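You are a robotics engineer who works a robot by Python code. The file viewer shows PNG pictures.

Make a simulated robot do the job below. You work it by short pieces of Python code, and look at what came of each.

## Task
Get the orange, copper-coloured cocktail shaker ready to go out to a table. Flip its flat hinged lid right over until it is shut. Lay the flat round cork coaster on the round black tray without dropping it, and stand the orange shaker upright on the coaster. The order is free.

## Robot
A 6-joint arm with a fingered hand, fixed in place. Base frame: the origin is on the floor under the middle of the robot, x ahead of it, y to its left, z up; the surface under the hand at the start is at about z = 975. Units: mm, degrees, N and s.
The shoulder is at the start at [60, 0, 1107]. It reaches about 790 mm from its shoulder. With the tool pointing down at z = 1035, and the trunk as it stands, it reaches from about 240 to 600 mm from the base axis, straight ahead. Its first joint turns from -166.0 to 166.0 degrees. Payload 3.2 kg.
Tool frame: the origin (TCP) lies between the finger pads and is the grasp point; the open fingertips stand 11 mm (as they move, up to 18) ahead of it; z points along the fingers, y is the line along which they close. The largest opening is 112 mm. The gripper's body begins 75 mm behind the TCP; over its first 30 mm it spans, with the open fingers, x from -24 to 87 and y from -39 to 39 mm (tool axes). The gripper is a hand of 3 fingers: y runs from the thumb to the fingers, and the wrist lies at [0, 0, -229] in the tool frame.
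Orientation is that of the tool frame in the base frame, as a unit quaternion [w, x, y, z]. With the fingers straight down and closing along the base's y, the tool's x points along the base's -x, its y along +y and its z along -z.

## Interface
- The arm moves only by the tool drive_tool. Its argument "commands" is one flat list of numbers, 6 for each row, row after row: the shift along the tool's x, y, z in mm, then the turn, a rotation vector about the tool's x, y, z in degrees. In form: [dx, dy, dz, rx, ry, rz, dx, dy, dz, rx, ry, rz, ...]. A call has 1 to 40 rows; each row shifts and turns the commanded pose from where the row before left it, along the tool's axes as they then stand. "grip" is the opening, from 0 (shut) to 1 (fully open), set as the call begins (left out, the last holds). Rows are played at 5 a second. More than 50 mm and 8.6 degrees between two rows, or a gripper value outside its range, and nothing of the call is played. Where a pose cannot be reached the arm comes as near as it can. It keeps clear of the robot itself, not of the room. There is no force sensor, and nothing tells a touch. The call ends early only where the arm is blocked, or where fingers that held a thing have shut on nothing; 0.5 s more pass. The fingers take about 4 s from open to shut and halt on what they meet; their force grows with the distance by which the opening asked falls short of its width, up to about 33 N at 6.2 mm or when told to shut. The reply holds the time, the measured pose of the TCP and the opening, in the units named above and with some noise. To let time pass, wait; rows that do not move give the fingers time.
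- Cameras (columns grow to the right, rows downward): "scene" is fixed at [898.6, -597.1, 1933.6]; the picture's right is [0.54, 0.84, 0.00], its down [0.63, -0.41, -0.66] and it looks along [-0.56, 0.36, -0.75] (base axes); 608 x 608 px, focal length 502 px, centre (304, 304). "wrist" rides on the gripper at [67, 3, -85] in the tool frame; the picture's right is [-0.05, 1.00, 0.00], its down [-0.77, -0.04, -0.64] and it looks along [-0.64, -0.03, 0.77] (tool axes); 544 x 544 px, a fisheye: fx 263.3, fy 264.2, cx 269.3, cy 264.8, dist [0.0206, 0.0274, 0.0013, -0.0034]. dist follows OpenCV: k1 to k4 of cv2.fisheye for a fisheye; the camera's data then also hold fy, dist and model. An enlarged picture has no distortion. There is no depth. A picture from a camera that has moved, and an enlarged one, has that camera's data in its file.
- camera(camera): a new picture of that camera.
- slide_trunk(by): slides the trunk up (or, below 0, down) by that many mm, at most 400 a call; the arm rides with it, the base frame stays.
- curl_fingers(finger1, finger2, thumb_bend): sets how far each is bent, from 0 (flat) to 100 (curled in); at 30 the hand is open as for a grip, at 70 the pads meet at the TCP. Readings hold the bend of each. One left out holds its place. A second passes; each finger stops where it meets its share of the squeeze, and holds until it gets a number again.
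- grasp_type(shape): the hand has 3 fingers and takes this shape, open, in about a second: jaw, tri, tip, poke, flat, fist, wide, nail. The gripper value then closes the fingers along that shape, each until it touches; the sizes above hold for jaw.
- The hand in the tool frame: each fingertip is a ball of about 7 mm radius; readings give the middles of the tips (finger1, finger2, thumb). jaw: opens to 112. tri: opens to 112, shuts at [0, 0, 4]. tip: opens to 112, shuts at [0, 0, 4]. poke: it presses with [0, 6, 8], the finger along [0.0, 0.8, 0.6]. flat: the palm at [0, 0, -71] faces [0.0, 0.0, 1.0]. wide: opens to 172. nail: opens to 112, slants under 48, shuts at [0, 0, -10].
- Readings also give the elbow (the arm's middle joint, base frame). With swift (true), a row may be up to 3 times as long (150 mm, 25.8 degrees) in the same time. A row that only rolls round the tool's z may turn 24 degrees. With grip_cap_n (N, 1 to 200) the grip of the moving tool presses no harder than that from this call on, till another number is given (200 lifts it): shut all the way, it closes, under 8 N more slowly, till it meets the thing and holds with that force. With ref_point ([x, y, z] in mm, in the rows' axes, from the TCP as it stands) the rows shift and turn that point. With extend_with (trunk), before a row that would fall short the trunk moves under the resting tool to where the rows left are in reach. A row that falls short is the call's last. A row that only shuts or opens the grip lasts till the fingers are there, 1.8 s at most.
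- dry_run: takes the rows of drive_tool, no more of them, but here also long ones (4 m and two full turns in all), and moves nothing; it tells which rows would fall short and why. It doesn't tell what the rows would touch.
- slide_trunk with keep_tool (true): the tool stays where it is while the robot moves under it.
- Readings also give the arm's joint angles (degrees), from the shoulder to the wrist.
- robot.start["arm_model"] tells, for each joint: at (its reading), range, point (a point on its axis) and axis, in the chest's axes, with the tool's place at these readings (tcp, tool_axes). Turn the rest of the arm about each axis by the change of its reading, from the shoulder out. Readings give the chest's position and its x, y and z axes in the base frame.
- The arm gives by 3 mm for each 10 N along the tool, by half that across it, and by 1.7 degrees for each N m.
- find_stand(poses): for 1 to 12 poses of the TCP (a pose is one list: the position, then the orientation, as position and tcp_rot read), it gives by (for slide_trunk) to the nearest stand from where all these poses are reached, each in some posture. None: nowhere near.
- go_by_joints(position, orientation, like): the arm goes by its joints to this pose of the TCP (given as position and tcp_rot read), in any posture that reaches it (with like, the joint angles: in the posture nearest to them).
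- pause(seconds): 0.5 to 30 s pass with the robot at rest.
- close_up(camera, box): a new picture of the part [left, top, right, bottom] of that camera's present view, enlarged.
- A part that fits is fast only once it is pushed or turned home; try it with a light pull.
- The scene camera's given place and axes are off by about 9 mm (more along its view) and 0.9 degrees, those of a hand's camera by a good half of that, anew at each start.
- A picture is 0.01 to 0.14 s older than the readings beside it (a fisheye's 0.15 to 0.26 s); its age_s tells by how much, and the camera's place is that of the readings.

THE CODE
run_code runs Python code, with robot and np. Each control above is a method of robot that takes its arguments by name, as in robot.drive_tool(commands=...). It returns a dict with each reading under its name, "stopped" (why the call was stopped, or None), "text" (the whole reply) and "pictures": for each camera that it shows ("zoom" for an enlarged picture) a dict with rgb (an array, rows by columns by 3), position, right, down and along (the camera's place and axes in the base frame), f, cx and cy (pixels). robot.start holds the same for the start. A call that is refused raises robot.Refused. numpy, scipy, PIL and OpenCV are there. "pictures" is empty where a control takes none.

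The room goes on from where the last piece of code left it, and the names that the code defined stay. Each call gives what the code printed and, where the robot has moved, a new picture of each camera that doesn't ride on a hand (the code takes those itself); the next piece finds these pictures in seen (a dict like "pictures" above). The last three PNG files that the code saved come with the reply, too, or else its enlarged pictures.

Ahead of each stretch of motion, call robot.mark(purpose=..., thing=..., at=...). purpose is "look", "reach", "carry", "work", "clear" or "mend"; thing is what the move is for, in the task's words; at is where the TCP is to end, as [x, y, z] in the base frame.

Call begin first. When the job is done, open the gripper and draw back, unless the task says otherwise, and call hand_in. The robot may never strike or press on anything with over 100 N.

Request:
begin()

```text
The code runs in /workdir/runs/start0.
t: 0.0
position: [240.4, -142.4, 1322.0]
tcp_rot: [0.0, 0.0, 1.0, -0.001]
width: 112.0
shape: jaw
bend: [30.0, 30.0, 30.0]
fingertips: [[10.1, 61.2, 4.9], [-10.4, 62.2, 5.3], [0.0, -62.7, 4.9]]
joint angles: [38.0, -4.5, 0.0, 68.2, -111.8, -157.4, 120.2]
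elbow: [68.6, -4.8, 1405.5]
trunk travel left (down, up): [-590.0, 0.0]
chest position: [-0.1, 0.7, 1106.6]
chest axes: [[1.0, 0.0, 0.0001], [0.0, 1.0, 0.0], [-0.0001, 0.0, 1.0]]
at 0 s; pictures: scene
```

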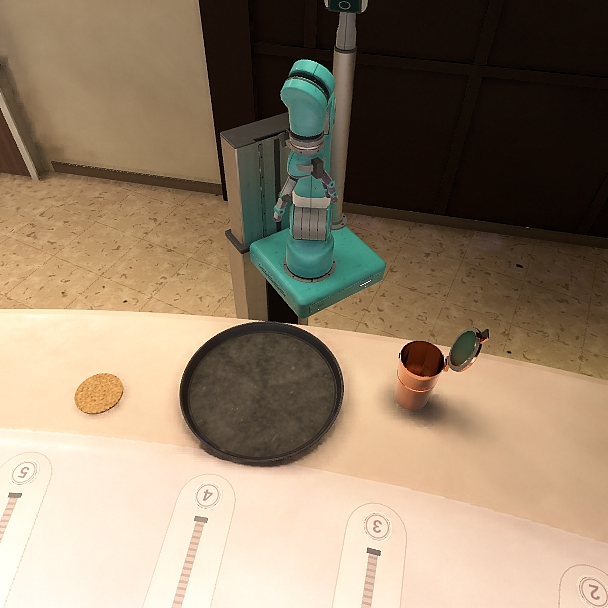

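```python
from PIL import Image
import json
print({k:v for k,v in robot.start.items() if k not in('pictures',)})
def save(p,name):
    Image.fromarray(np.asarray(p['rgb']).astype(np.uint8)).save(name)
Z={}
for n,b in [('shaker',[385,310,505,430]),('coaster',[50,345,150,445]),('tray',[165,300,360,495])]:
    r=robot.close_up(camera='scene',box=b)
    Z[n]=r['pictures']['zoom']
    print({k:v for k,v in Z[n].items() if k!='rgb'}, Z[n]['rgb'].shape)
    save(Z[n],n+'.png')
```

```text
{'stopped': None, 'text': 't: 0.0\nposition: [240.4, -142.4, 1322.0]\ntcp_rot: [0.0, 0.0, 1.0, -0.001]\nwidth: 112.0\nshape: jaw\nbend: [30.0, 30.0, 30.0]\nfingertips: [[10.1, 61.2, 4.9], [-10.4, 62.2, 5.3], [0.0, -62.7, 4.9]]\njoint angles: [38.0, -4.5, 0.0, 68.2, -111.8, -157.4, 120.2]\nelbow: [68.6, -4.8, 1405.5]\ntrunk travel left (down, up): [-590.0, 0.0]\nchest position: [-0.1, 0.7, 1106.6]\nchest axes: [[1.0, 0.0, 0.0001], [0.0, 1.0, 0.0], [-0.0001, 0.0, 1.0]]', 't': 0.0, 'position': [240.4, -142.4, 1322.0], 'tcp_rot': [0.0, 0.0, 1.0, -0.001], 'width': 112.0, 'shape': 'jaw', 'bend': [30.0, 30.0, 30.0], 'fingertips': [[10.1, 61.2, 4.9], [-10.4, 62.2, 5.3], [0.0, -62.7, 4.9]], 'joint angles': [38.0, -4.5, 0.0, 68.2, -111.8, -157.4, 120.2], 'elbow': [68.6, -4.8, 1405.5], 'trunk travel left (down, up)': [-590.0, 0.0], 'chest position': [-0.1, 0.7, 1106.6], 'chest axes': [[1.0, 0.0, 0.0001], [0.0, 1.0, 0.0], [-0.0001, 0.0, 1.0]], 'arm_model': {'at': [37.98, -4.53, 0.0, 68.23, -111.79, -157.44, 120.23], 'range': [[-164.0, 164.0], [-84.0, 118.0], [0.0, 0.0], [2.0, 147.0], [-164.0, 164.0], [-164.0, 164.0], [-172.0, 172.0]], 'point': [[60.1, 0.0, -152.2], [60.1, -0.1, 0.1], [54.5, 4.3, 88.5], [68.3, -6.5, 297.6], [115.5, -43.3, 365.0], [241.0, -141.3, 443.7], [241.1, -141.4, 373.7]], 'axis': [[-0.0001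, 0.0, -1.0], [0.6153, 0.7883, 0.0], [0.0, 0.0, 0.0], [0.6153, 0.7883, 0.0], [0.7067, -0.5516, 0.4431], [0.4365, -0.7485, -0.4992], [0.0003, -0.0012, -1.0]], 'slides': [False, False, False, False, False, False, False], 'tcp': [241.1, -141.6, 215.0], 'tool_axes': [[-1.0, -0.0005, -0.0003], [-0.0005, 1.0, -0.0011], [0.0003, -0.0012, -1.0]]}}
{'position': array([ 898.6, -597.1, 1933.6]), 'right': array([0.5432, 0.8396, 0.    ]), 'down': array([ 0.6295, -0.4073, -0.6617]), 'along': array([-0.5556,  0.3595, -0.7497]), 'f': 2544.5, 'cx': -410.4, 'cy': -30.4, 'age_s': 0.022} (608, 608, 3)
{'position': array([ 898.6, -597.1, 1933.6]), 'right': array([0.5432, 0.8396, 0.    ]), 'down': array([ 0.6295, -0.4073, -0.6617]), 'along': array([-0.5556,  0.3595, -0.7497]), 'f': 3053.5, 'cx': 1544.3, 'cy': -249.3, 'age_s': 0.022} (608, 608, 3)
{'position': array([ 898.6, -597.1, 1933.6]), 'right': array([0.5432, 0.8396, 0.    ]), 'down': array([ 0.6295, -0.4073, -0.6617]), 'along': array([-0.5556,  0.3595, -0.7497]), 'f': 1565.9, 'cx': 433.4, 'cy': 12.5, 'age_s': 0.022} (608, 608, 3)
at 0 s; pictures: shaker.png, coaster.png, tray.png
```

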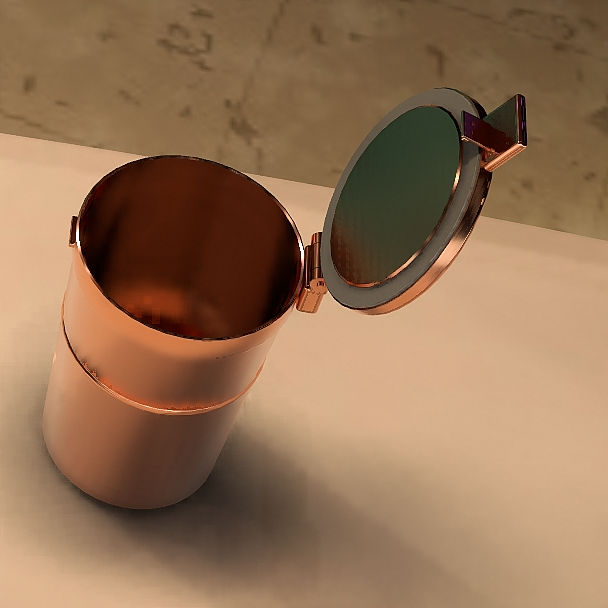

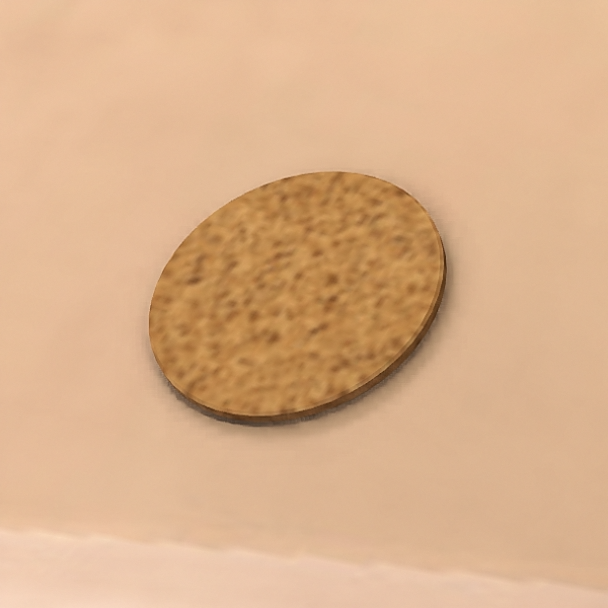

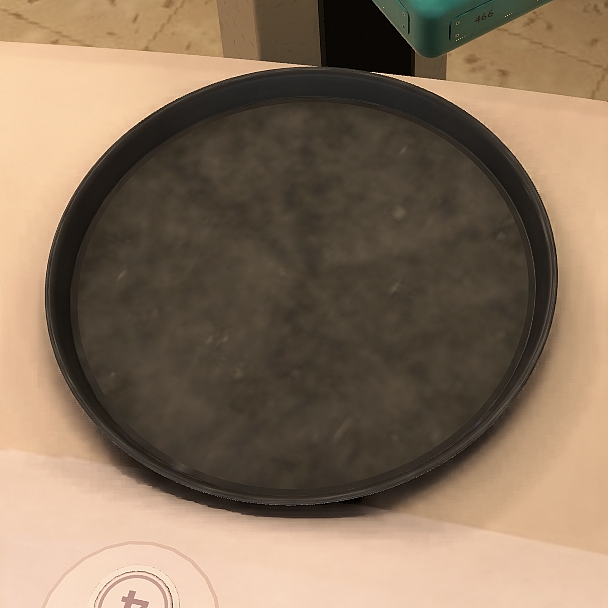

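```python
r=robot.camera(camera='wrist'); W0=r['pictures']['wrist']
print({k:v for k,v in W0.items() if k!='rgb'})
save(W0,'w0.png')
S0=robot.camera(camera='scene')['pictures']['scene']
import cv2
def ray(p,u,v):
    if 'dist' in p and p.get('dist') is not None:
        K=np.array([[p['f'],0,p['cx']],[0,p.get('fy',p['f']),p['cy']],[0,0,1.]])
        x,y=cv2.fisheye.undistortPoints(np.array([[[u,v]]],float),K,np.array(p['dist'],float))[0,0]
    else:
        x,y=(u-p['cx'])/p['f'],(v-p['cy'])/p['f']
    d=np.array(p['along'])+x*np.array(p['right'])+y*np.array(p['down'])
    return np.array(p['position'],float),d/np.linalg.norm(d)
def onz(p,u,v,z):
    o,d=ray(p,u,v); return o+d*(z-o[2])/d[2]
def proj(p,P):
    P=np.atleast_2d(P)-np.array(p['position'])
    c=np.stack([P@p['right'],P@p['down'],P@p['along']],1)
    if 'dist' in p and p.get('dist') is not None:
        r=np.hypot(c[:,0],c[:,1]); th=np.arctan2(r,c[:,2]); k=p['dist']
        td=th*(1+k[0]*th**2+k[1]*th**4+k[2]*th**6+k[3]*th**8)
        return np.stack([p['cx']+p['f']*td*c[:,0]/r,p['cy']+p['fy']*td*c[:,1]/r],1)
    return np.stack([p['cx']+p['f']*c[:,0]/c[:,2],p['cy']+p['f']*c[:,1]/c[:,2]],1)
def fitc(P):
    P=np.array(P)[:,:2]; A=np.c_[2*P,np.ones(len(P))]; s=np.linalg.lstsq(A,(P**2).sum(1),rcond=None)[0]
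    R=np.sqrt(s[2]+s[0]**2+s[1]**2); return s[:2],R,np.abs(np.linalg.norm(P-s[:2],axis=1)-R).max()
print('coaster',fitc([onz(Z['coaster'],u,v,980) for u,v in [(149,320),(180,245),(250,192),(335,171),(410,195),(444,260),(420,330),(350,392),(260,416),(185,395)]]))
for z in (995,1005):
  print('tray rim',fitc([onz(Z['tray'],u,v,z) for u,v in [(45,290),(100,160),(200,90),(320,67),(450,105),(530,180),(558,275),(520,390),(420,475),(290,505),(150,468),(75,395)]]))
print('tray floor',fitc([onz(Z['tray'],u,v,980) for u,v in [(77,295),(130,172),(220,116),(320,102),(440,139),(529,280),(480,412),(290,488),(150,445)]]))
for z in (1080,1100,1120,1140):
  print('rim',z,fitc([onz(Z['shaker'],u,v,z) for u,v in [(77,235),(100,182),(170,155),(240,175),(290,220),(305,270),(280,320),(210,340),(140,322),(95,283)]]))
print('base',fitc([onz(Z['shaker'],u,v,975) for u,v in [(43,435),(60,472),(95,499),(140,510),(180,501),(205,478)]]))
for u,v in [(0,309),(150,313),(330,329),(500,357),(607,381),(0,428),(300,465),(607,540)]: print(onz(S0,u,v,975))
```

```text
{'position': array([ 173.8, -139.2, 1405.6]), 'right': array([4.40e-02, 9.99e-01, 3.00e-04]), 'down': array([ 0.7695, -0.0341,  0.6377]), 'along': array([ 0.6371, -0.0279, -0.7703]), 'f': 263.3, 'cx': 269.3, 'cy': 264.8, 'fy': 264.2, 'dist': array([ 0.0206,  0.0274,  0.0013, -0.0034]), 'model': 'fisheye', 'age_s': 0.185}
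coaster (array([ 165.3761517 , -657.99181661]), np.float64(51.023707141732636), np.float64(0.4456342564333724))
tray rim (array([ 349.77669958, -351.14099063]), np.float64(177.3239576912744), np.float64(2.4816117500027133))
tray rim (array([ 355.62395401, -353.76147869]), np.float64(175.43471884947434), np.float64(2.4551722470186235))
tray floor (array([ 350.96913652, -352.9478995 ]), np.float64(158.70164703264837), np.float64(2.9859361117952403))
rim 1080 (array([525.6552927 , -63.51467365]), np.float64(45.688332199355), np.float64(1.1931747561509312))
rim 1100 (array([534.39345361, -76.01667286]), np.float64(44.617846440237756), np.float64(1.1652184591058017))
rim 1120 (array([543.13161451, -88.51867207]), np.float64(43.54736068112124), np.float64(1.1372621620691845))
rim 1140 (array([ 551.86977541, -101.02067128]), np.float64(42.476874922000086), np.float64(1.1093058650448668))
base (array([539.87815322, -87.33403599]), np.float64(36.895612620407086), np.float64(0.15013669432764942))
[-214.46260695 -790.76954721  975.        ]
[   3.77644202 -477.85155663  975.        ]
[ 290.91322311 -128.36767166  975.        ]
[574.40419253 156.41088788 975.        ]
[750.67535387 307.96321241 975.        ]
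[ 133.27322629 -858.83649891  975.        ]
[ 541.68857354 -375.61067513  975.        ]
[960.02059595  12.65021792 975.        ]
at 0 s; pictures: w0.png
```

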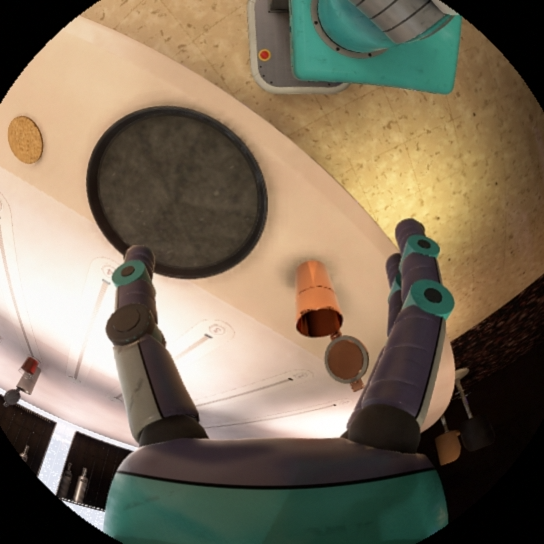

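```python
WZ={}
for n,b in [('shaker',[265,250,415,400]),('coaster',[0,105,70,175]),('tray',[75,90,285,300])]:
    r=robot.close_up(camera='wrist',box=b)
    WZ[n]=r['pictures']['zoom']
    print({k:v for k,v in WZ[n].items() if k!='rgb'}, WZ[n]['rgb'].shape)
    save(WZ[n],'w'+n+'.png')
```

```text
{'position': array([ 173.8, -139.2, 1405.6]), 'right': array([4.40e-02, 9.99e-01, 3.00e-04]), 'down': array([ 0.7695, -0.0341,  0.6377]), 'along': array([ 0.6371, -0.0279, -0.7703]), 'f': 791.9, 'cx': 13.7, 'cy': 51.3, 'age_s': 0.185} (544, 544, 3)
{'position': array([ 173.8, -139.2, 1405.6]), 'right': array([4.40e-02, 9.99e-01, 3.00e-04]), 'down': array([ 0.7695, -0.0341,  0.6377]), 'along': array([ 0.6371, -0.0279, -0.7703]), 'f': 669.7, 'cx': 1185.0, 'cy': 766.2, 'age_s': 0.185} (544, 544, 3)
{'position': array([ 173.8, -139.2, 1405.6]), 'right': array([4.40e-02, 9.99e-01, 3.00e-04]), 'down': array([ 0.7695, -0.0341,  0.6377]), 'along': array([ 0.6371, -0.0279, -0.7703]), 'f': 487.1, 'cx': 510.3, 'cy': 461.4, 'age_s': 0.185} (544, 544, 3)
at 0 s; pictures: wshaker.png, wcoaster.png, wtray.png
```

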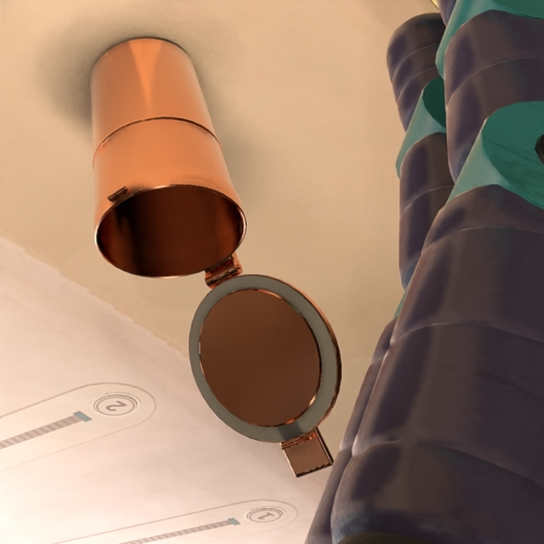

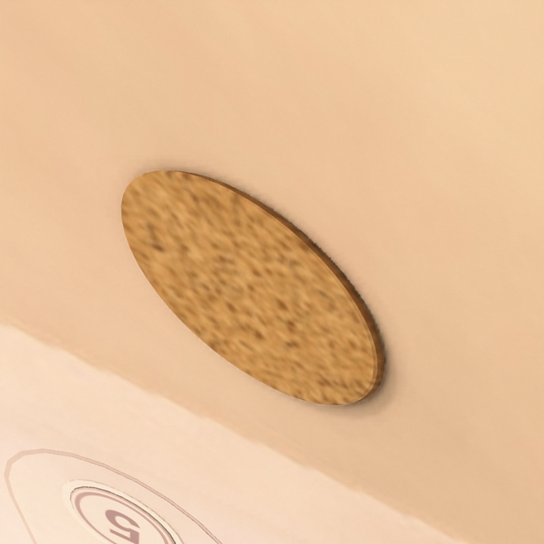

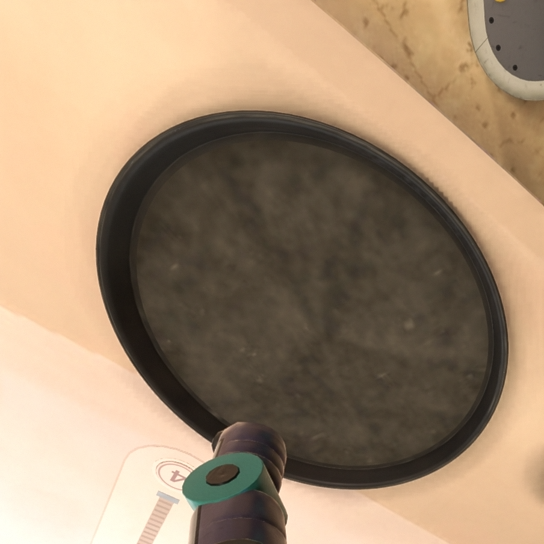

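```python
np.set_printoptions(precision=1,suppress=True)
def tri(*obs):
    A=np.zeros((3,3));b=np.zeros(3);L=[]
    for p,u,v in obs:
        o,d=ray(p,u,v);M=np.eye(3)-np.outer(d,d);A+=M;b+=M@o;L.append((o,M))
    X=np.linalg.solve(A,b);return X,[round(float(np.linalg.norm(M@(X-o))),1) for o,M in L]
for z in (970,980,990):
  print('coaster',z,fitc([onz(WZ['coaster'],u,v,z) for u,v in [(121,210),(135,178),(170,171),(230,194),(300,243),(355,310),(377,365),(365,394),(330,405),(270,385),(200,338),(145,272)]]), fitc([onz(Z['coaster'],u,v,z) for u,v in [(149,320),(180,245),(250,192),(335,171),(410,195),(444,260),(420,330),(350,392),(260,416),(185,395)]]))
for z in (995,1005):
  print('tray rim',z,fitc([onz(WZ['tray'],u,v,z) for u,v in [(96,255),(120,170),(180,123),(250,111),(350,135),(440,200),(495,280),(508,350),(480,435),(420,478),(350,489),(170,412),(120,340)]]))
for z in (1100,1110,1120,1130):
  print('rim',z,fitc([onz(WZ['shaker'],u,v,z) for u,v in [(95,236),(112,205),(145,188),(180,184),(220,193),(245,222),(232,254),(200,272),(160,278),(115,265)]]))
print('base',fitc([onz(WZ['shaker'],u,v,975) for u,v in [(91,78),(100,57),(120,42),(148,37),(175,44),(191,60)]]))
print('speck',tri((Z['tray'],399,212),(WZ['tray'],409,325)))
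print('speck',tri((Z['tray'],122,274),(WZ['tray'],174,267)))
print('speck',tri((Z['tray'],238,370),(WZ['tray'],245,351)))
print('hinge',tri((Z['shaker'],316,272),(WZ['shaker'],224,272)))
print('catch',tri((Z['shaker'],73,230),(WZ['shaker'],118,193)))
print('tab end far',tri((Z['shaker'],521,95),(WZ['shaker'],332,463)))
print('tab end near',tri((Z['shaker'],524,146),(WZ['shaker'],297,477)))
r=robot.close_up(camera='scene',box=[435,315,505,385]); Z['lid']=r['pictures']['zoom']; save(Z['lid'],'a.png')
r=robot.close_up(camera='wrist',box=[315,325,385,395]); WZ['lid']=r['pictures']['zoom']; save(WZ['lid'],'b.png')
```

```text
coaster 970 (array([ 187.8, -637.2]), np.float64(50.240882306237665), np.float64(1.0479373224653301)) (array([ 157.7, -658.6]), np.float64(51.55877118474607), np.float64(0.4503074344551763))
coaster 980 (array([ 187.5, -625.8]), np.float64(49.08751035246501), np.float64(1.0238799918335602)) (array([ 165.4, -658. ]), np.float64(51.023707141732636), np.float64(0.4456342564333724))
coaster 990 (array([ 187.1, -614.3]), np.float64(47.934138398694756), np.float64(0.999822661200021)) (array([ 173.1, -657.4]), np.float64(50.48864309871483), np.float64(0.4409610784130962))
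tray rim 995 (array([ 370.8, -327.1]), np.float64(176.89257382878333), np.float64(1.8860512196977766))
tray rim 1005 (array([ 366. , -322.5]), np.float64(172.584425416001), np.float64(1.8401171909760023))
rim 1100 (array([577.2, -60.1]), np.float64(46.39440403219348), np.float64(1.2907948801307896))
rim 1110 (array([564. , -62.7]), np.float64(44.87626253898491), np.float64(1.2485568277840429))
rim 1120 (array([550.8, -65.3]), np.float64(43.35812104578345), np.float64(1.2063187754463698))
rim 1130 (array([537.6, -67.9]), np.float64(41.83997955258718), np.float64(1.1640807231180403))
base (array([557.8, -63.1]), np.float64(36.76418226942922), np.float64(0.3858524601751867))
speck (array([ 350.2, -253.6,  981.9]), [15.5, 15.5])
speck (array([ 290.6, -448.1,  977. ]), [15.7, 15.7])
speck (array([ 384.3, -418.4,  960.7]), [5.4, 5.4])
hinge (array([ 578.1,  -42.3, 1120.8]), [12.1, 12.1])
catch (array([ 510.8, -106.7, 1115.6]), [11.3, 11.3])
tab end far (array([ 601. ,   -0.6, 1223.4]), [7.2, 7.2])
tab end near (array([ 617.7,  -15.7, 1222.8]), [7.8, 7.8])
at 0 s; pictures: a.png, b.png
```

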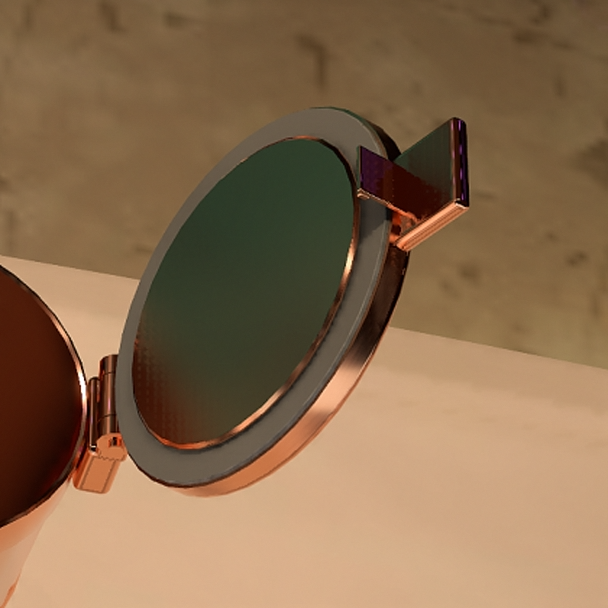

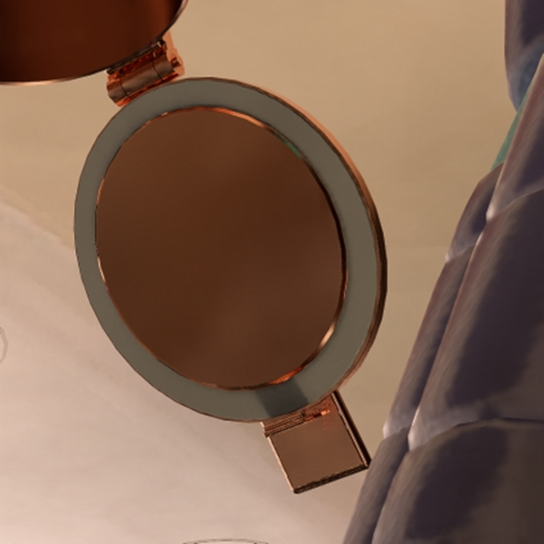

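```python
from scipy.spatial.transform import Rotation as Rot
def q2R(q): return Rot.from_quat([q[1],q[2],q[3],q[0]]).as_matrix()
def R2q(R):
    x,y,z,w=Rot.from_matrix(R).as_quat(); return [float(w),float(x),float(y),float(z)]
st=robot.start
R0=q2R(st['tcp_rot']);P0=np.array(st['position'])
tips=np.array(st['fingertips'])@R0.T+P0
def overlay(p,P,name,scale=1):
    im=np.ascontiguousarray(p['rgb']).astype(np.uint8).copy()
    if scale!=1: im=cv2.resize(im,None,fx=scale,fy=scale,interpolation=cv2.INTER_CUBIC)
    for u,v in proj(p,P): cv2.circle(im,(int(round((u+.5)*scale-.5)),int(round((v+.5)*scale-.5))),2,(0,255,0),-1)
    Image.fromarray(im).save(name)
Z['hand']=robot.close_up(camera='scene',box=[255,140,355,240])['pictures']['zoom']
overlay(Z['hand'],tips,'a.png'); print(proj(Z['hand'],tips))
overlay(W0,tips,'b.png',2); print(proj(W0,tips))
def Rz(a): return Rot.from_euler('z',a,degrees=True).as_matrix()
def Ry(a): return Rot.from_euler('y',a,degrees=True).as_matrix()
def Rx(a): return Rot.from_euler('x',a,degrees=True).as_matrix()
DOWN=np.array([[-1,0,0],[0,1,0],[0,0,-1.]])
def ori(az,tilt,roll=0): return Rz(az)@Ry(-tilt)@DOWN@Rz(roll)
for t in (0,10,15,20,22,25,30):
    try: print(t,robot.find_stand(poses=[[187,-628,987]+R2q(ori(-78.5,t))])['text'])
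    except Exception as e: print(t,e)
```

```text
[[508.  329.5]
 [546.5 361.1]
 [208.3 473.4]]
[[409.8 229.8]
 [399.9 265.8]
 [133.9 258.6]]
0 by: None
10 by: None
15 by: None
20 by: None
22 by: None
25 by: None
30 by: 0.0
at 0 s; pictures: scene, a.png, b.png
```

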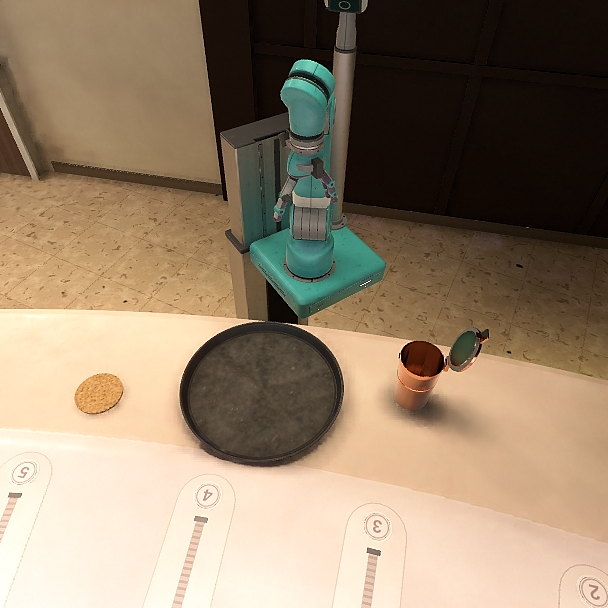

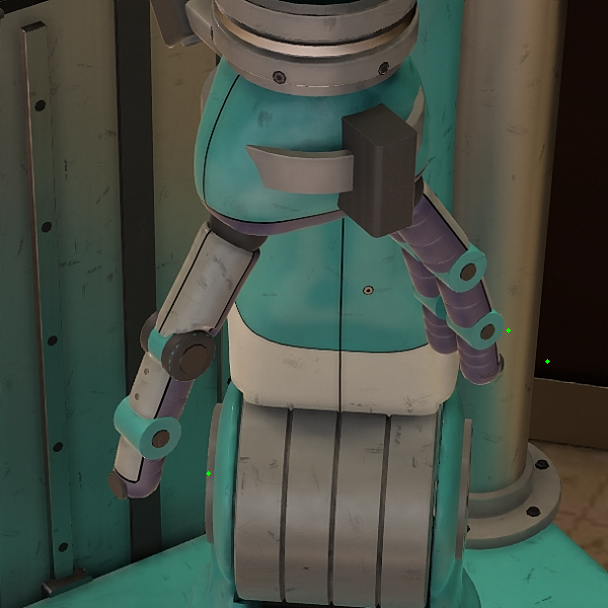

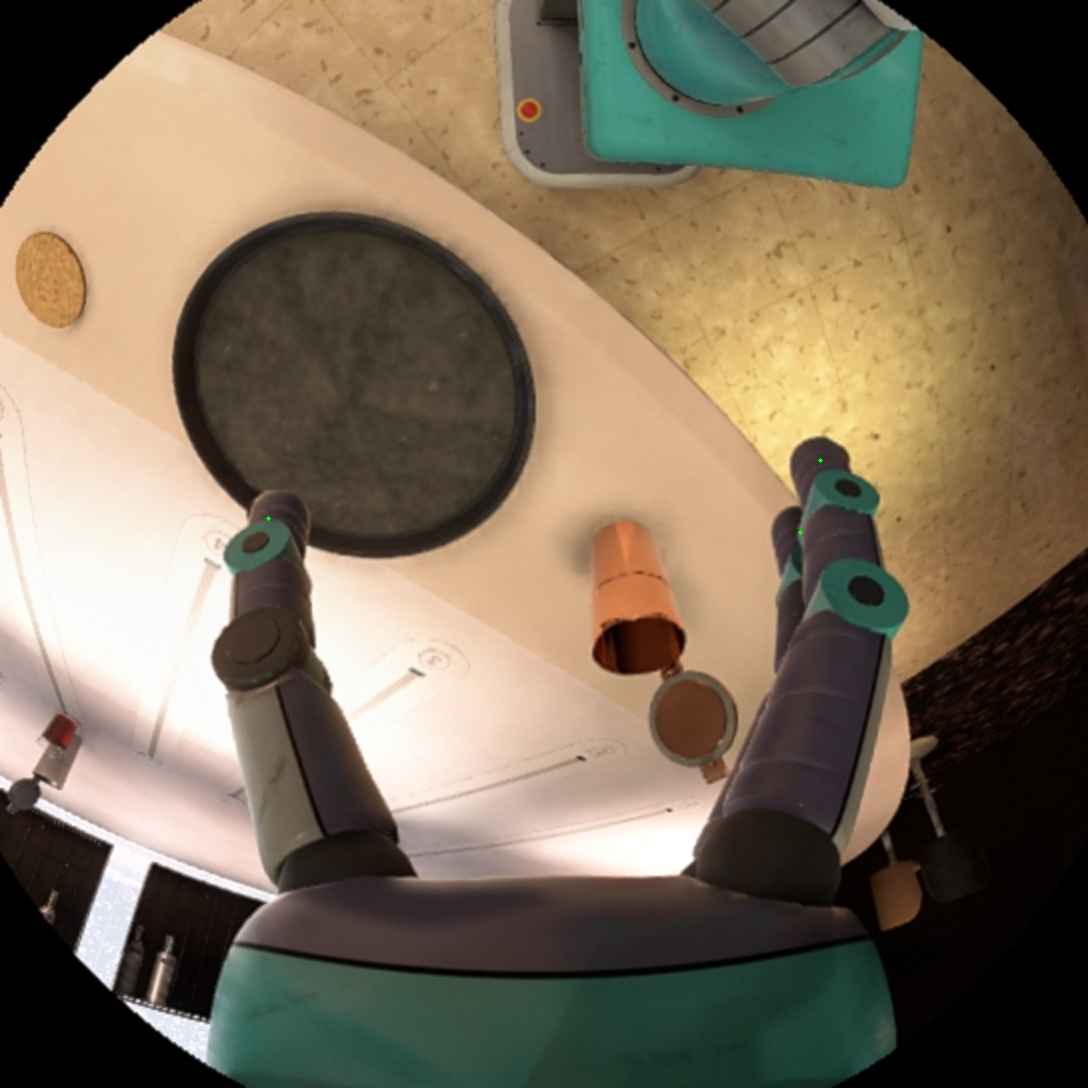

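```python
from scipy.optimize import least_squares
from scipy.spatial.transform import Slerp
AM=st['arm_model']
def fk(q,pts=False):
    R=np.eye(3);t=np.zeros(3);out=[]
    for i in range(7):
        a=np.array(AM['axis'][i]);p=np.array(AM['point'][i])
        out.append(R@p+t)
        if np.linalg.norm(a)<.5: continue
        Ri=Rot.from_rotvec(a/np.linalg.norm(a)*np.radians(q[i]-AM['at'][i])).as_matrix()
        t=R@(p-Ri@p)+t;R=R@Ri
    c=np.array(CUR['chest position'])
    P=R@np.array(AM['tcp'])+t+c;RR=R@np.array(AM['tool_axes']).T
    return (P,RR,np.array(out)+c) if pts else (P,RR)
def ik(P,R,q0):
    idx=[0,1,3,4,5,6]
    def f(x):
        q=np.zeros(7);q[idx]=x;p,r=fk(q)
        return np.r_[p-P,300*Rot.from_matrix(r@R.T).as_rotvec()]
    s=least_squares(f,np.array(q0,float)[idx]);q=np.zeros(7);q[idx]=s.x
    return q,np.linalg.norm(s.fun)
CUR=dict(st); CP=P0.copy(); CR=R0.copy()
def rows_of(poses,P=None,R=None):
    P=CP if P is None else P;R=CR if R is None else R;rows=[]
    for p,r in poses:
        rows+=list(R.T@(p-P))+list(np.degrees(Rot.from_matrix(R.T@r).as_rotvec()));P,R=p,r
    return [float(x) for x in rows]
def path(way,vmm=40,vdeg=7.5,smooth=0.12,P=None,R=None,ease=True):
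    P=CP if P is None else P;R=CR if R is None else R
    Ps=[P]+[np.array(w[0],float) for w in way];Rs=[R]+[w[1] for w in way]
    L=[max(np.linalg.norm(Ps[i+1]-Ps[i])/vmm,np.degrees(Rot.from_matrix(Rs[i].T@Rs[i+1]).magnitude())/vdeg,1e-3) for i in range(len(way))]
    s=np.r_[0,np.cumsum(L)];T=s[-1];sl=Slerp(s,Rot.from_matrix(np.array(Rs)));Ps=np.array(Ps)
    n=int(np.ceil(T))
    w=np.ones(n)
    if ease and T>1.5: w=np.r_[.35,.7,np.ones(max(0,int(np.ceil(T-2.1)))),.7,.35]
    u=np.cumsum(w)/w.sum()*T;out=[]
    for x in u:
        x=min(x,T);h=min(smooth*T,x,T-x);xs=np.clip(np.linspace(x-h,x+h,9),0,T)
        out.append((np.array([np.interp(xs,s,Ps[:,k]).mean() for k in range(3)]),sl(xs).mean().as_matrix()))
    return out
def check(poses,show=3):
    q=np.array(CUR['joint angles'])
    for i,(p,r) in enumerate(poses):
        q,e=ik(p,r,q)
        if i%show==0 or i==len(poses)-1 or e>1: print(i,p,q,round(e,1))
    print(robot.dry_run(commands=rows_of(poses))['text'])
def drive(poses,**kw):
    global CP,CR,CUR
    r=robot.drive_tool(commands=rows_of(poses),**kw);CUR=r
    CP,CR=np.array(poses[-1][0],float),poses[-1][1]
    print('stopped',r['stopped'],'t',r['t'],'pos',r['position'],'err',np.array(r['position'])-CP,'roterr',np.round(np.degrees(Rot.from_matrix(CR.T@q2R(r['tcp_rot'])).as_rotvec()),2).tolist(),'w',r['width'],'bend',r['bend'],'q',r['joint angles'])
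    print(' tips',r['fingertips'],'world',tipsw(r).round(1).tolist())
    if r['stopped']: print(r['text'])
    return r
def tipsw(r): return np.array(r['fingertips'])@q2R(r['tcp_rot']).T+np.array(r['position'])
Rg=ori(-78.5,30,180)
Pg=np.array([187,-626,992.])
pre=Pg-Rg[:,2]*85
pp=path([(pre,Rg)])
check(pp)
print(ik(Pg,Rg,[78,60,0,40,-130,-70,0]))
for n,b in [('thumb',[105,225,175,295]),('fing',[370,205,450,285])]:
    WZ[n]=robot.close_up(camera='wrist',box=b)['pictures']['zoom'];overlay(WZ[n],tips,n+'.png');print(proj(WZ[n],tips),WZ[n]['f'])
```

```text
0 [ 238.9 -153.4 1315.6] [  39.8   -4.1    0.    69.3 -116.8 -152.9  111.6] 0.0
3 [ 227.  -238.  1266.5] [  49.6   -0.4    0.    77.7 -143.6 -124.3   61. ] 0.0
6 [ 213.9 -332.  1212. ] [  58.4    6.3    0.    83.2 -161.3  -97.5   19.4] 0.0
9 [ 200.7 -426.1 1157.4] [  66.4   16.     0.    83.7 -171.2  -73.8  -16.3] 0.0
12 [ 187.5 -520.1 1102.9] [  73.9   29.5    0.    76.7 -172.4  -56.   -51.6] 0.0
15 [ 178.5 -584.4 1065.6] [  78.6   41.8    0.    64.6 -166.6  -50.8  -76.7] 0.0
would fall short: row 9, 10, 11, 12, 13, 14 (row 9: joint 4 at its end (1 is at the shoulder); short by 38.0 mm and 8.0 degrees; another posture of the arm reaches the last pose; with extend_with the robot looks for a place from which the rows are in reach)
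fingertips at the last pose, as now bent (base frame): [[121.0, -607.0, 1066.0], [118.0, -590.0, 1056.0], [242.0, -573.0, 1062.0]]
(array([  78.6,   92. ,    0. ,  -23.5, -150.1,  -97.9,  -60.2]), np.float64(2.6544044093455453e-12))
[[2074.7   72.4]
 [1993.   311.8]
 [ 245.5  264.9]] 1592.5
[[  244.6   198. ]
 [  177.5   394.8]
 [-1258.8   356.2]] 1308.9
at 0 s; pictures: scene, thumb.png, fing.png
```

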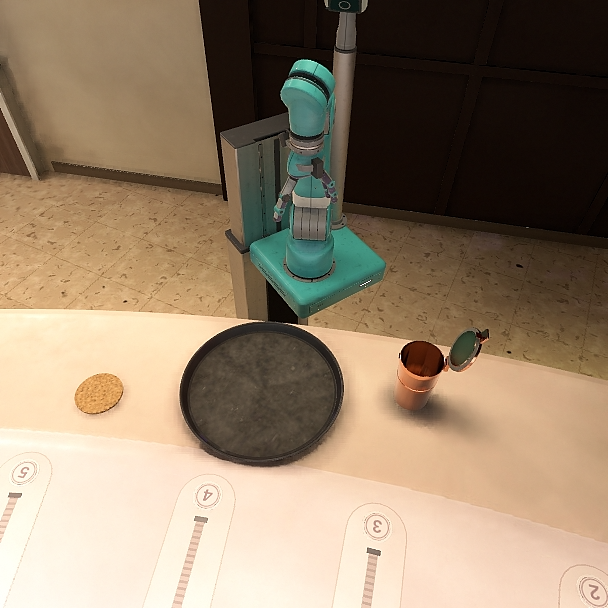

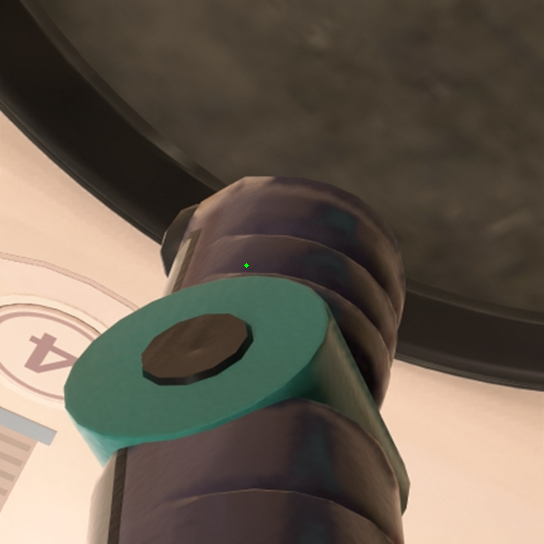

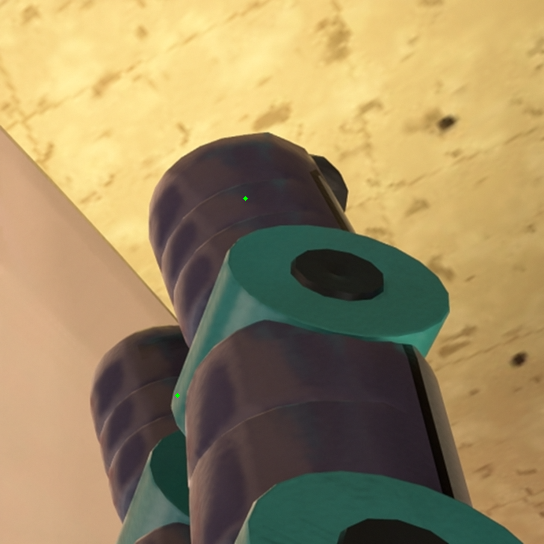

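```python
def ika(P,R,sgn=-1):
    best=None
    az=-np.degrees(np.arctan2(P[1],P[0]-60))
    for q4 in (-150,-60,30,120):
        for q6 in (-90,90):
            q,e=ik(np.array(P,float),R,[az,35,0,80,q4,sgn*70,q6])
            q=(q+180)%360-180
            if q[3]>14 and np.sign(q[5])==sgn and (best is None or e<best[1]-1e-3): best=(q,round(e,1))
            if best and best[1]<.1: return best
    return best
for az in (-120,-105,-95,-85,-70,-60):
    for t in (26,30):
        R=ori(az,t,180); print(az,t,ika(Pg,R),ika(Pg-R[:,2]*85,R),robot.find_stand(poses=[list(Pg)+R2q(R)])['text'])
for az in (-120,-95,-70):
    for t in (0,28): print('tray',az,t,ika([368,-325,995],ori(az,t,180)))
```

```text
-120 26 None None by: None
-120 30 None (array([  67.3,   58.9,    0. ,   31.3, -179.8,  -85.8,   -8.4]), np.float64(0.0)) by: None
-105 26 (array([  73.9,   69.3,    0. ,   24.3, -173.1,  -76.1,  -33.8]), np.float64(0.0)) (array([  71.8,   53.2,    0. ,   40.6, -173.8,  -76.6,  -31.3]), np.float64(0.0)) by: None
-105 30 (array([ 73.1,  62.1,   0. ,  40.8, 177.2, -61.6, -33. ]), np.float64(0.0)) (array([ 70.6,  47.5,   0. ,  53.8, 177.3, -64.4, -29.9]), np.float64(0.0)) by: None
-95 26 (array([  75.6,   64. ,    0. ,   35.2, -172. ,  -66.3,  -48.7]), np.float64(0.0)) (array([  74.2,   49. ,    0. ,   48.6, -171.8,  -68.5,  -46.7]), np.float64(0.0)) by: None
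-95 30 (array([  75. ,   58.8,    0. ,   47.6, -179.5,  -53.6,  -48.7]), np.float64(0.0)) (array([  73.4,   43.9,    0. ,   60.6, -179.4,  -56.2,  -46.4]), np.float64(0.0)) by: None
-85 26 (array([  77.3,   62. ,    0. ,   39.3, -167.5,  -62. ,  -63.9]), np.float64(0.0)) (array([  76.8,   47.1,    0. ,   52.3, -166.9,  -64.3,  -62.6]), np.float64(0.0)) by: None
-85 30 (array([  77.1,   57.2,    0. ,   50.8, -172.9,  -49.4,  -65.9]), np.float64(0.0)) (array([  76.5,   42.1,    0. ,   64. , -172.5,  -51.7,  -64.6]), np.float64(0.0)) by: 0.0
-70 26 (array([  80.1,   62.3,    0. ,   38.8, -157.6,  -62.5,  -85.5]), np.float64(0.0)) (array([  80.9,   47.4,    0. ,   51.8, -156.6,  -64.9,  -85.4]), np.float64(0.0)) by: None
-70 30 (array([  80.4,   57.4,    0. ,   50.4, -159.3,  -50. ,  -91.5]), np.float64(0.0)) (array([  81.3,   42.4,    0. ,   63.5, -158.2,  -52.3,  -91.7]), np.float64(0.0)) by: 0.0
-60 26 (array([  81.9,   64.7,    0. ,   33.7, -150.3,  -67.7,  -97.3]), np.float64(0.0)) (array([  83.5,   49.7,    0. ,   47.3, -149.1,  -69.8,  -98.1]), np.float64(0.0)) by: None
-60 30 (array([  82.5,   59.3,    0. ,   46.5, -150.3,  -55. , -105.5]), np.float64(0.0)) (array([  84.3,   44.5,    0. ,   59.5, -148.8,  -57.7, -106.4]), np.float64(0.0)) by: None
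tray -120 0 (array([  46.6,   36.8,    0. ,   82.8, -160.4,  -71. ,    3.1]), np.float64(0.0))
tray -120 28 (array([ 32.8,  35.9,   0. ,  91. , 164.1, -66.6,  35.4]), np.float64(0.0))
tray -95 0 (array([  46.6,   36.8,    0. ,   82.8, -160.3,  -71. ,  -22. ]), np.float64(0.0))
tray -95 28 (array([ 34.6,  28.6,   0. , 104.5, 152. , -45.9,  12.1]), np.float64(0.0))
tray -70 0 (array([  46.6,   36.8,    0. ,   82.8, -160.3,  -71. ,  -47. ]), np.float64(0.0))
tray -70 28 (array([ 39.6,  23.5,   0. , 113.4, 149. , -26.4, -20.5]), np.float64(0.0))
at 0 s; pictures: scene
```

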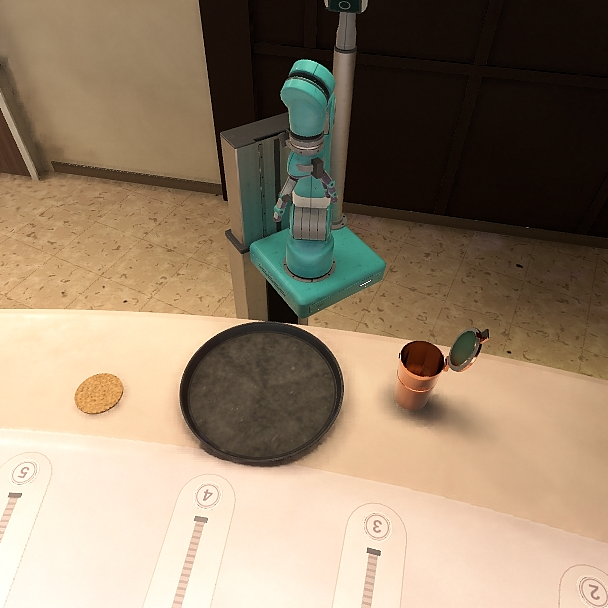

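```python
Rg=ori(-68,26,180)
pre=Pg-Rg[:,2]*80
mid=(P0+pre)/2+np.array([15,0,0])
pp=path([(mid,ori(-45,13,180)@Rz(75)),(pre,Rg)],smooth=.25)
check(pp,2)
print(np.abs(np.array(rows_of(pp)).reshape(-1,6)).max(0))
print(robot.dry_run(commands=rows_of(pp+path([(Pg-[0,0,4],Rg)],P=pre,R=Rg)))['text'])
```

```text
0 [ 239.6 -151.7 1316.7] [  39.9   -4.4    0.    69.4 -116.6 -152.4  111.3] 0.0
2 [ 236.  -196.9 1290.8] [  47.3   -3.6    0.    75.1 -132.  -133.4   77.2] 0.0
4 [ 231.7 -250.1 1260.4] [  55.1   -1.     0.    79.7 -141.7 -116.5   45.2] 0.0
6 [ 226.3 -304.1 1229.5] [  61.8    3.6    0.    81.7 -147.1 -103.1   17.8] 0.0
8 [ 219.2 -359.3 1197.9] [  67.2    9.9    0.    81.1 -150.8  -92.    -6.6] 0.0
10 [ 210.2 -415.9 1165.5] [  71.5   17.6    0.    78.  -153.5  -82.7  -28.7] 0.0
12 [ 199.3 -473.8 1132.4] [  75.1   26.3    0.    72.7 -155.7  -74.6  -49.4] 0.0
14 [ 186.8 -532.8 1098.6] [  78.2   36.     0.    64.7 -156.9  -67.9  -69.1] 0.0
16 [ 176.1 -583.1 1069.8] [  80.8   46.     0.    53.8 -155.7  -65.2  -85.2] 0.0
17 [ 173.9 -593.5 1063.9] [  81.3   48.4    0.    50.8 -155.2  -65.2  -88.3] 0.0
every row is in reach
fingertips at the last pose, as now bent (base frame): [[121.0, -626.0, 1063.0], [115.0, -609.0, 1054.0], [234.0, -570.0, 1060.0]]
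[25.5 25.6 25.   1.5  2.   7. ]
every row is in reach
fingertips at the last pose, as now bent (base frame): [[135.0, -658.0, 987.0], [128.0, -642.0, 979.0], [247.0, -603.0, 984.0]]
at 0 s; pictures: scene
```

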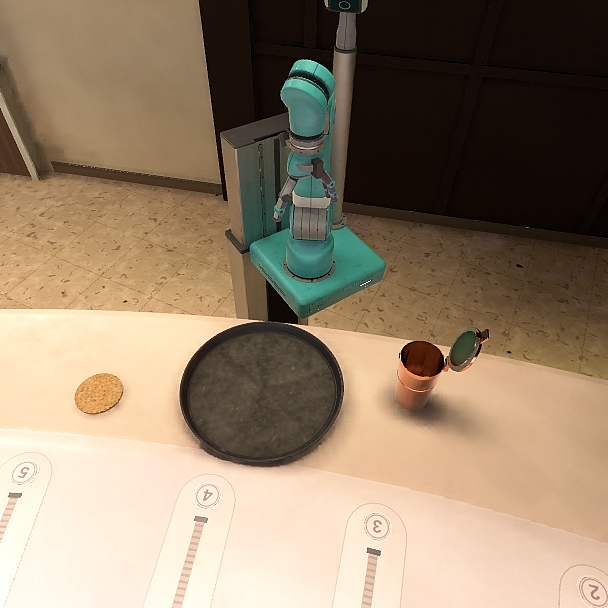

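```python
robot.mark(purpose='reach',thing='cork coaster',at=[float(x) for x in pre])
r1=drive(pp,grip=1.0)
OBS={}
def snap(name):
    r=robot.camera(camera='wrist');OBS[name]=dict(read=CUR,w=r['pictures']['wrist']);return OBS[name]['w']
W1=snap('pre');overlay(W1,np.r_[tipsw(CUR),[[187,-626,981]]],'a.png',2)
print({k:v for k,v in W1.items() if k!='rgb'})
```

```text
stopped None t 4.2 pos [173.7, -592.6, 1064.8] err [-0.2  0.9  0.9] roterr [0.1, -0.01, 0.02] w 112.0 bend [30.0, 30.0, 30.0] q [81.3, 47.9, 0.0, 51.6, -155.2, -64.8, -88.4]
 tips [[10.1, 61.2, 4.9], [-10.4, 62.2, 5.3], [0.0, -62.7, 4.9]] world [[121.2, -626.0, 1064.7], [113.4, -609.4, 1055.4], [232.6, -571.1, 1060.5]]
{'position': array([ 180.1, -616.3, 1170.1]), 'right': array([-0.9, -0.3, -0. ]), 'down': array([-0.3,  0.9,  0.2]), 'along': array([-0.1,  0.2, -1. ]), 'f': 263.3, 'cx': 269.3, 'cy': 264.8, 'fy': 264.2, 'dist': array([ 0.,  0.,  0., -0.]), 'model': 'fisheye', 'age_s': 0.191}
at 4 s; pictures: scene, a.png
```

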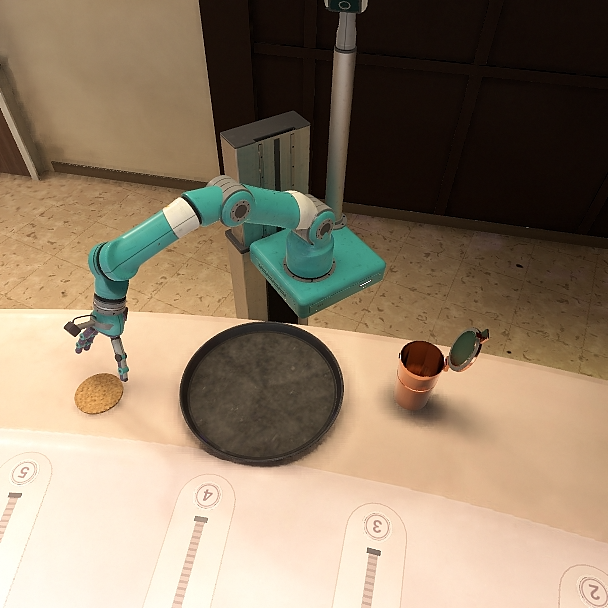

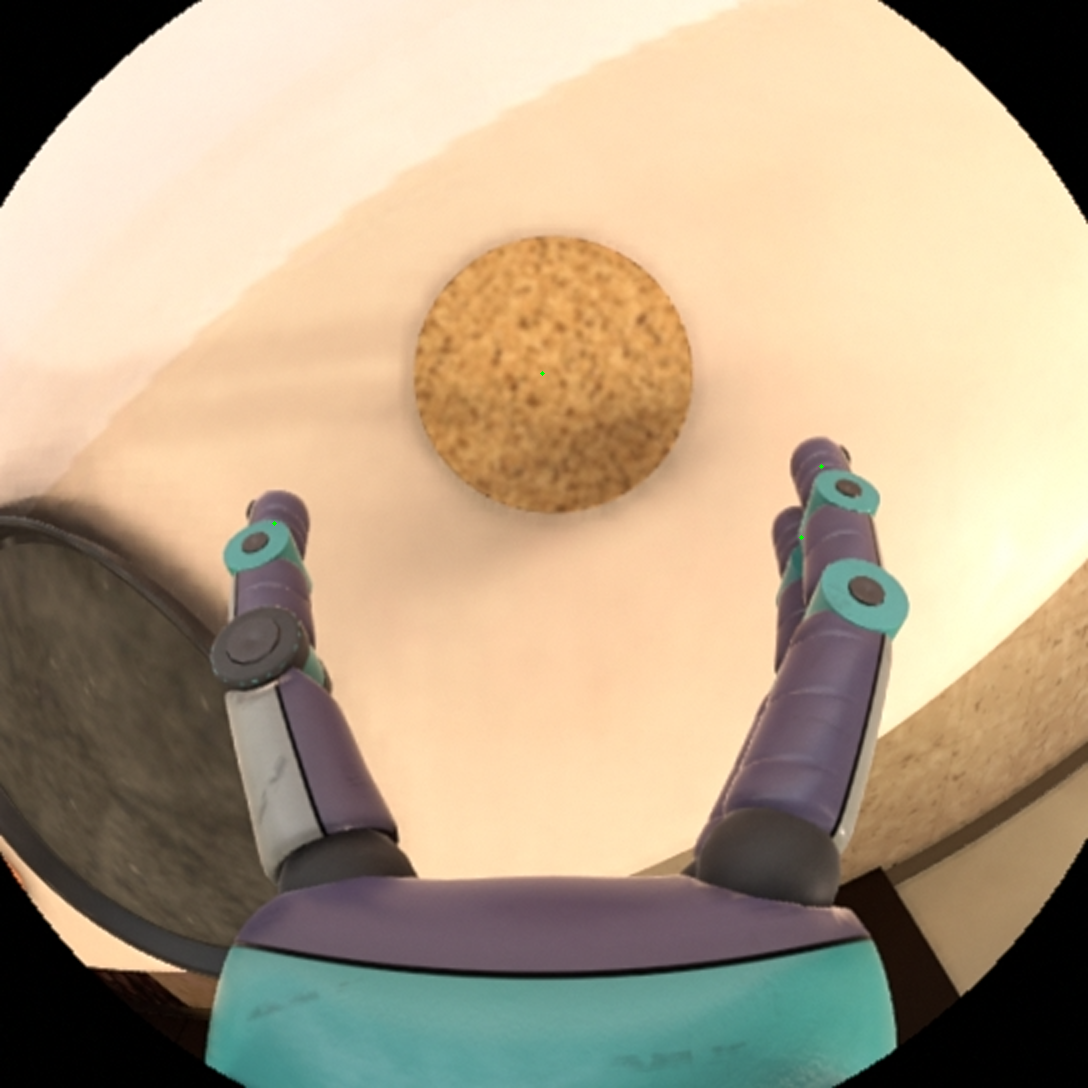

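```python
np.set_printoptions(precision=2,suppress=True)
def zoom(cam,box,name=None):
    r=robot.close_up(camera=cam,box=box);p=r['pictures']['zoom']
    if name: save(p,name)
    return p
print(robot.camera(camera='wrist')['text'])
W1c=zoom('wrist',[190,100,364,274],'a.png')
Z['hand1']=zoom('scene',[55,320,155,420],'b.png')
W1t=zoom('wrist',[0,240,140,400],'c.png')
tips1=tipsw(r1)
for i in range(4):
    print(robot.camera(camera='wrist')['pictures']['wrist']['position'])
for W,r in((W0,st),(W1,r1)): 
    R=q2R(r['tcp_rot']);print(R.T@(W['position']-r['position']),R.T@W['along'])
```

```text
taken
[ 180.1 -616.3 1170.1]
[ 180.1 -616.3 1170.1]
[ 180.1 -616.3 1170.1]
[ 180.1 -616.3 1170.1]
[ 66.6    3.03 -83.61] [-0.64 -0.03  0.77]
[ 68.05   2.76 -83.98] [-0.63 -0.03  0.77]
at 4 s; pictures: a.png, b.png, c.png
```

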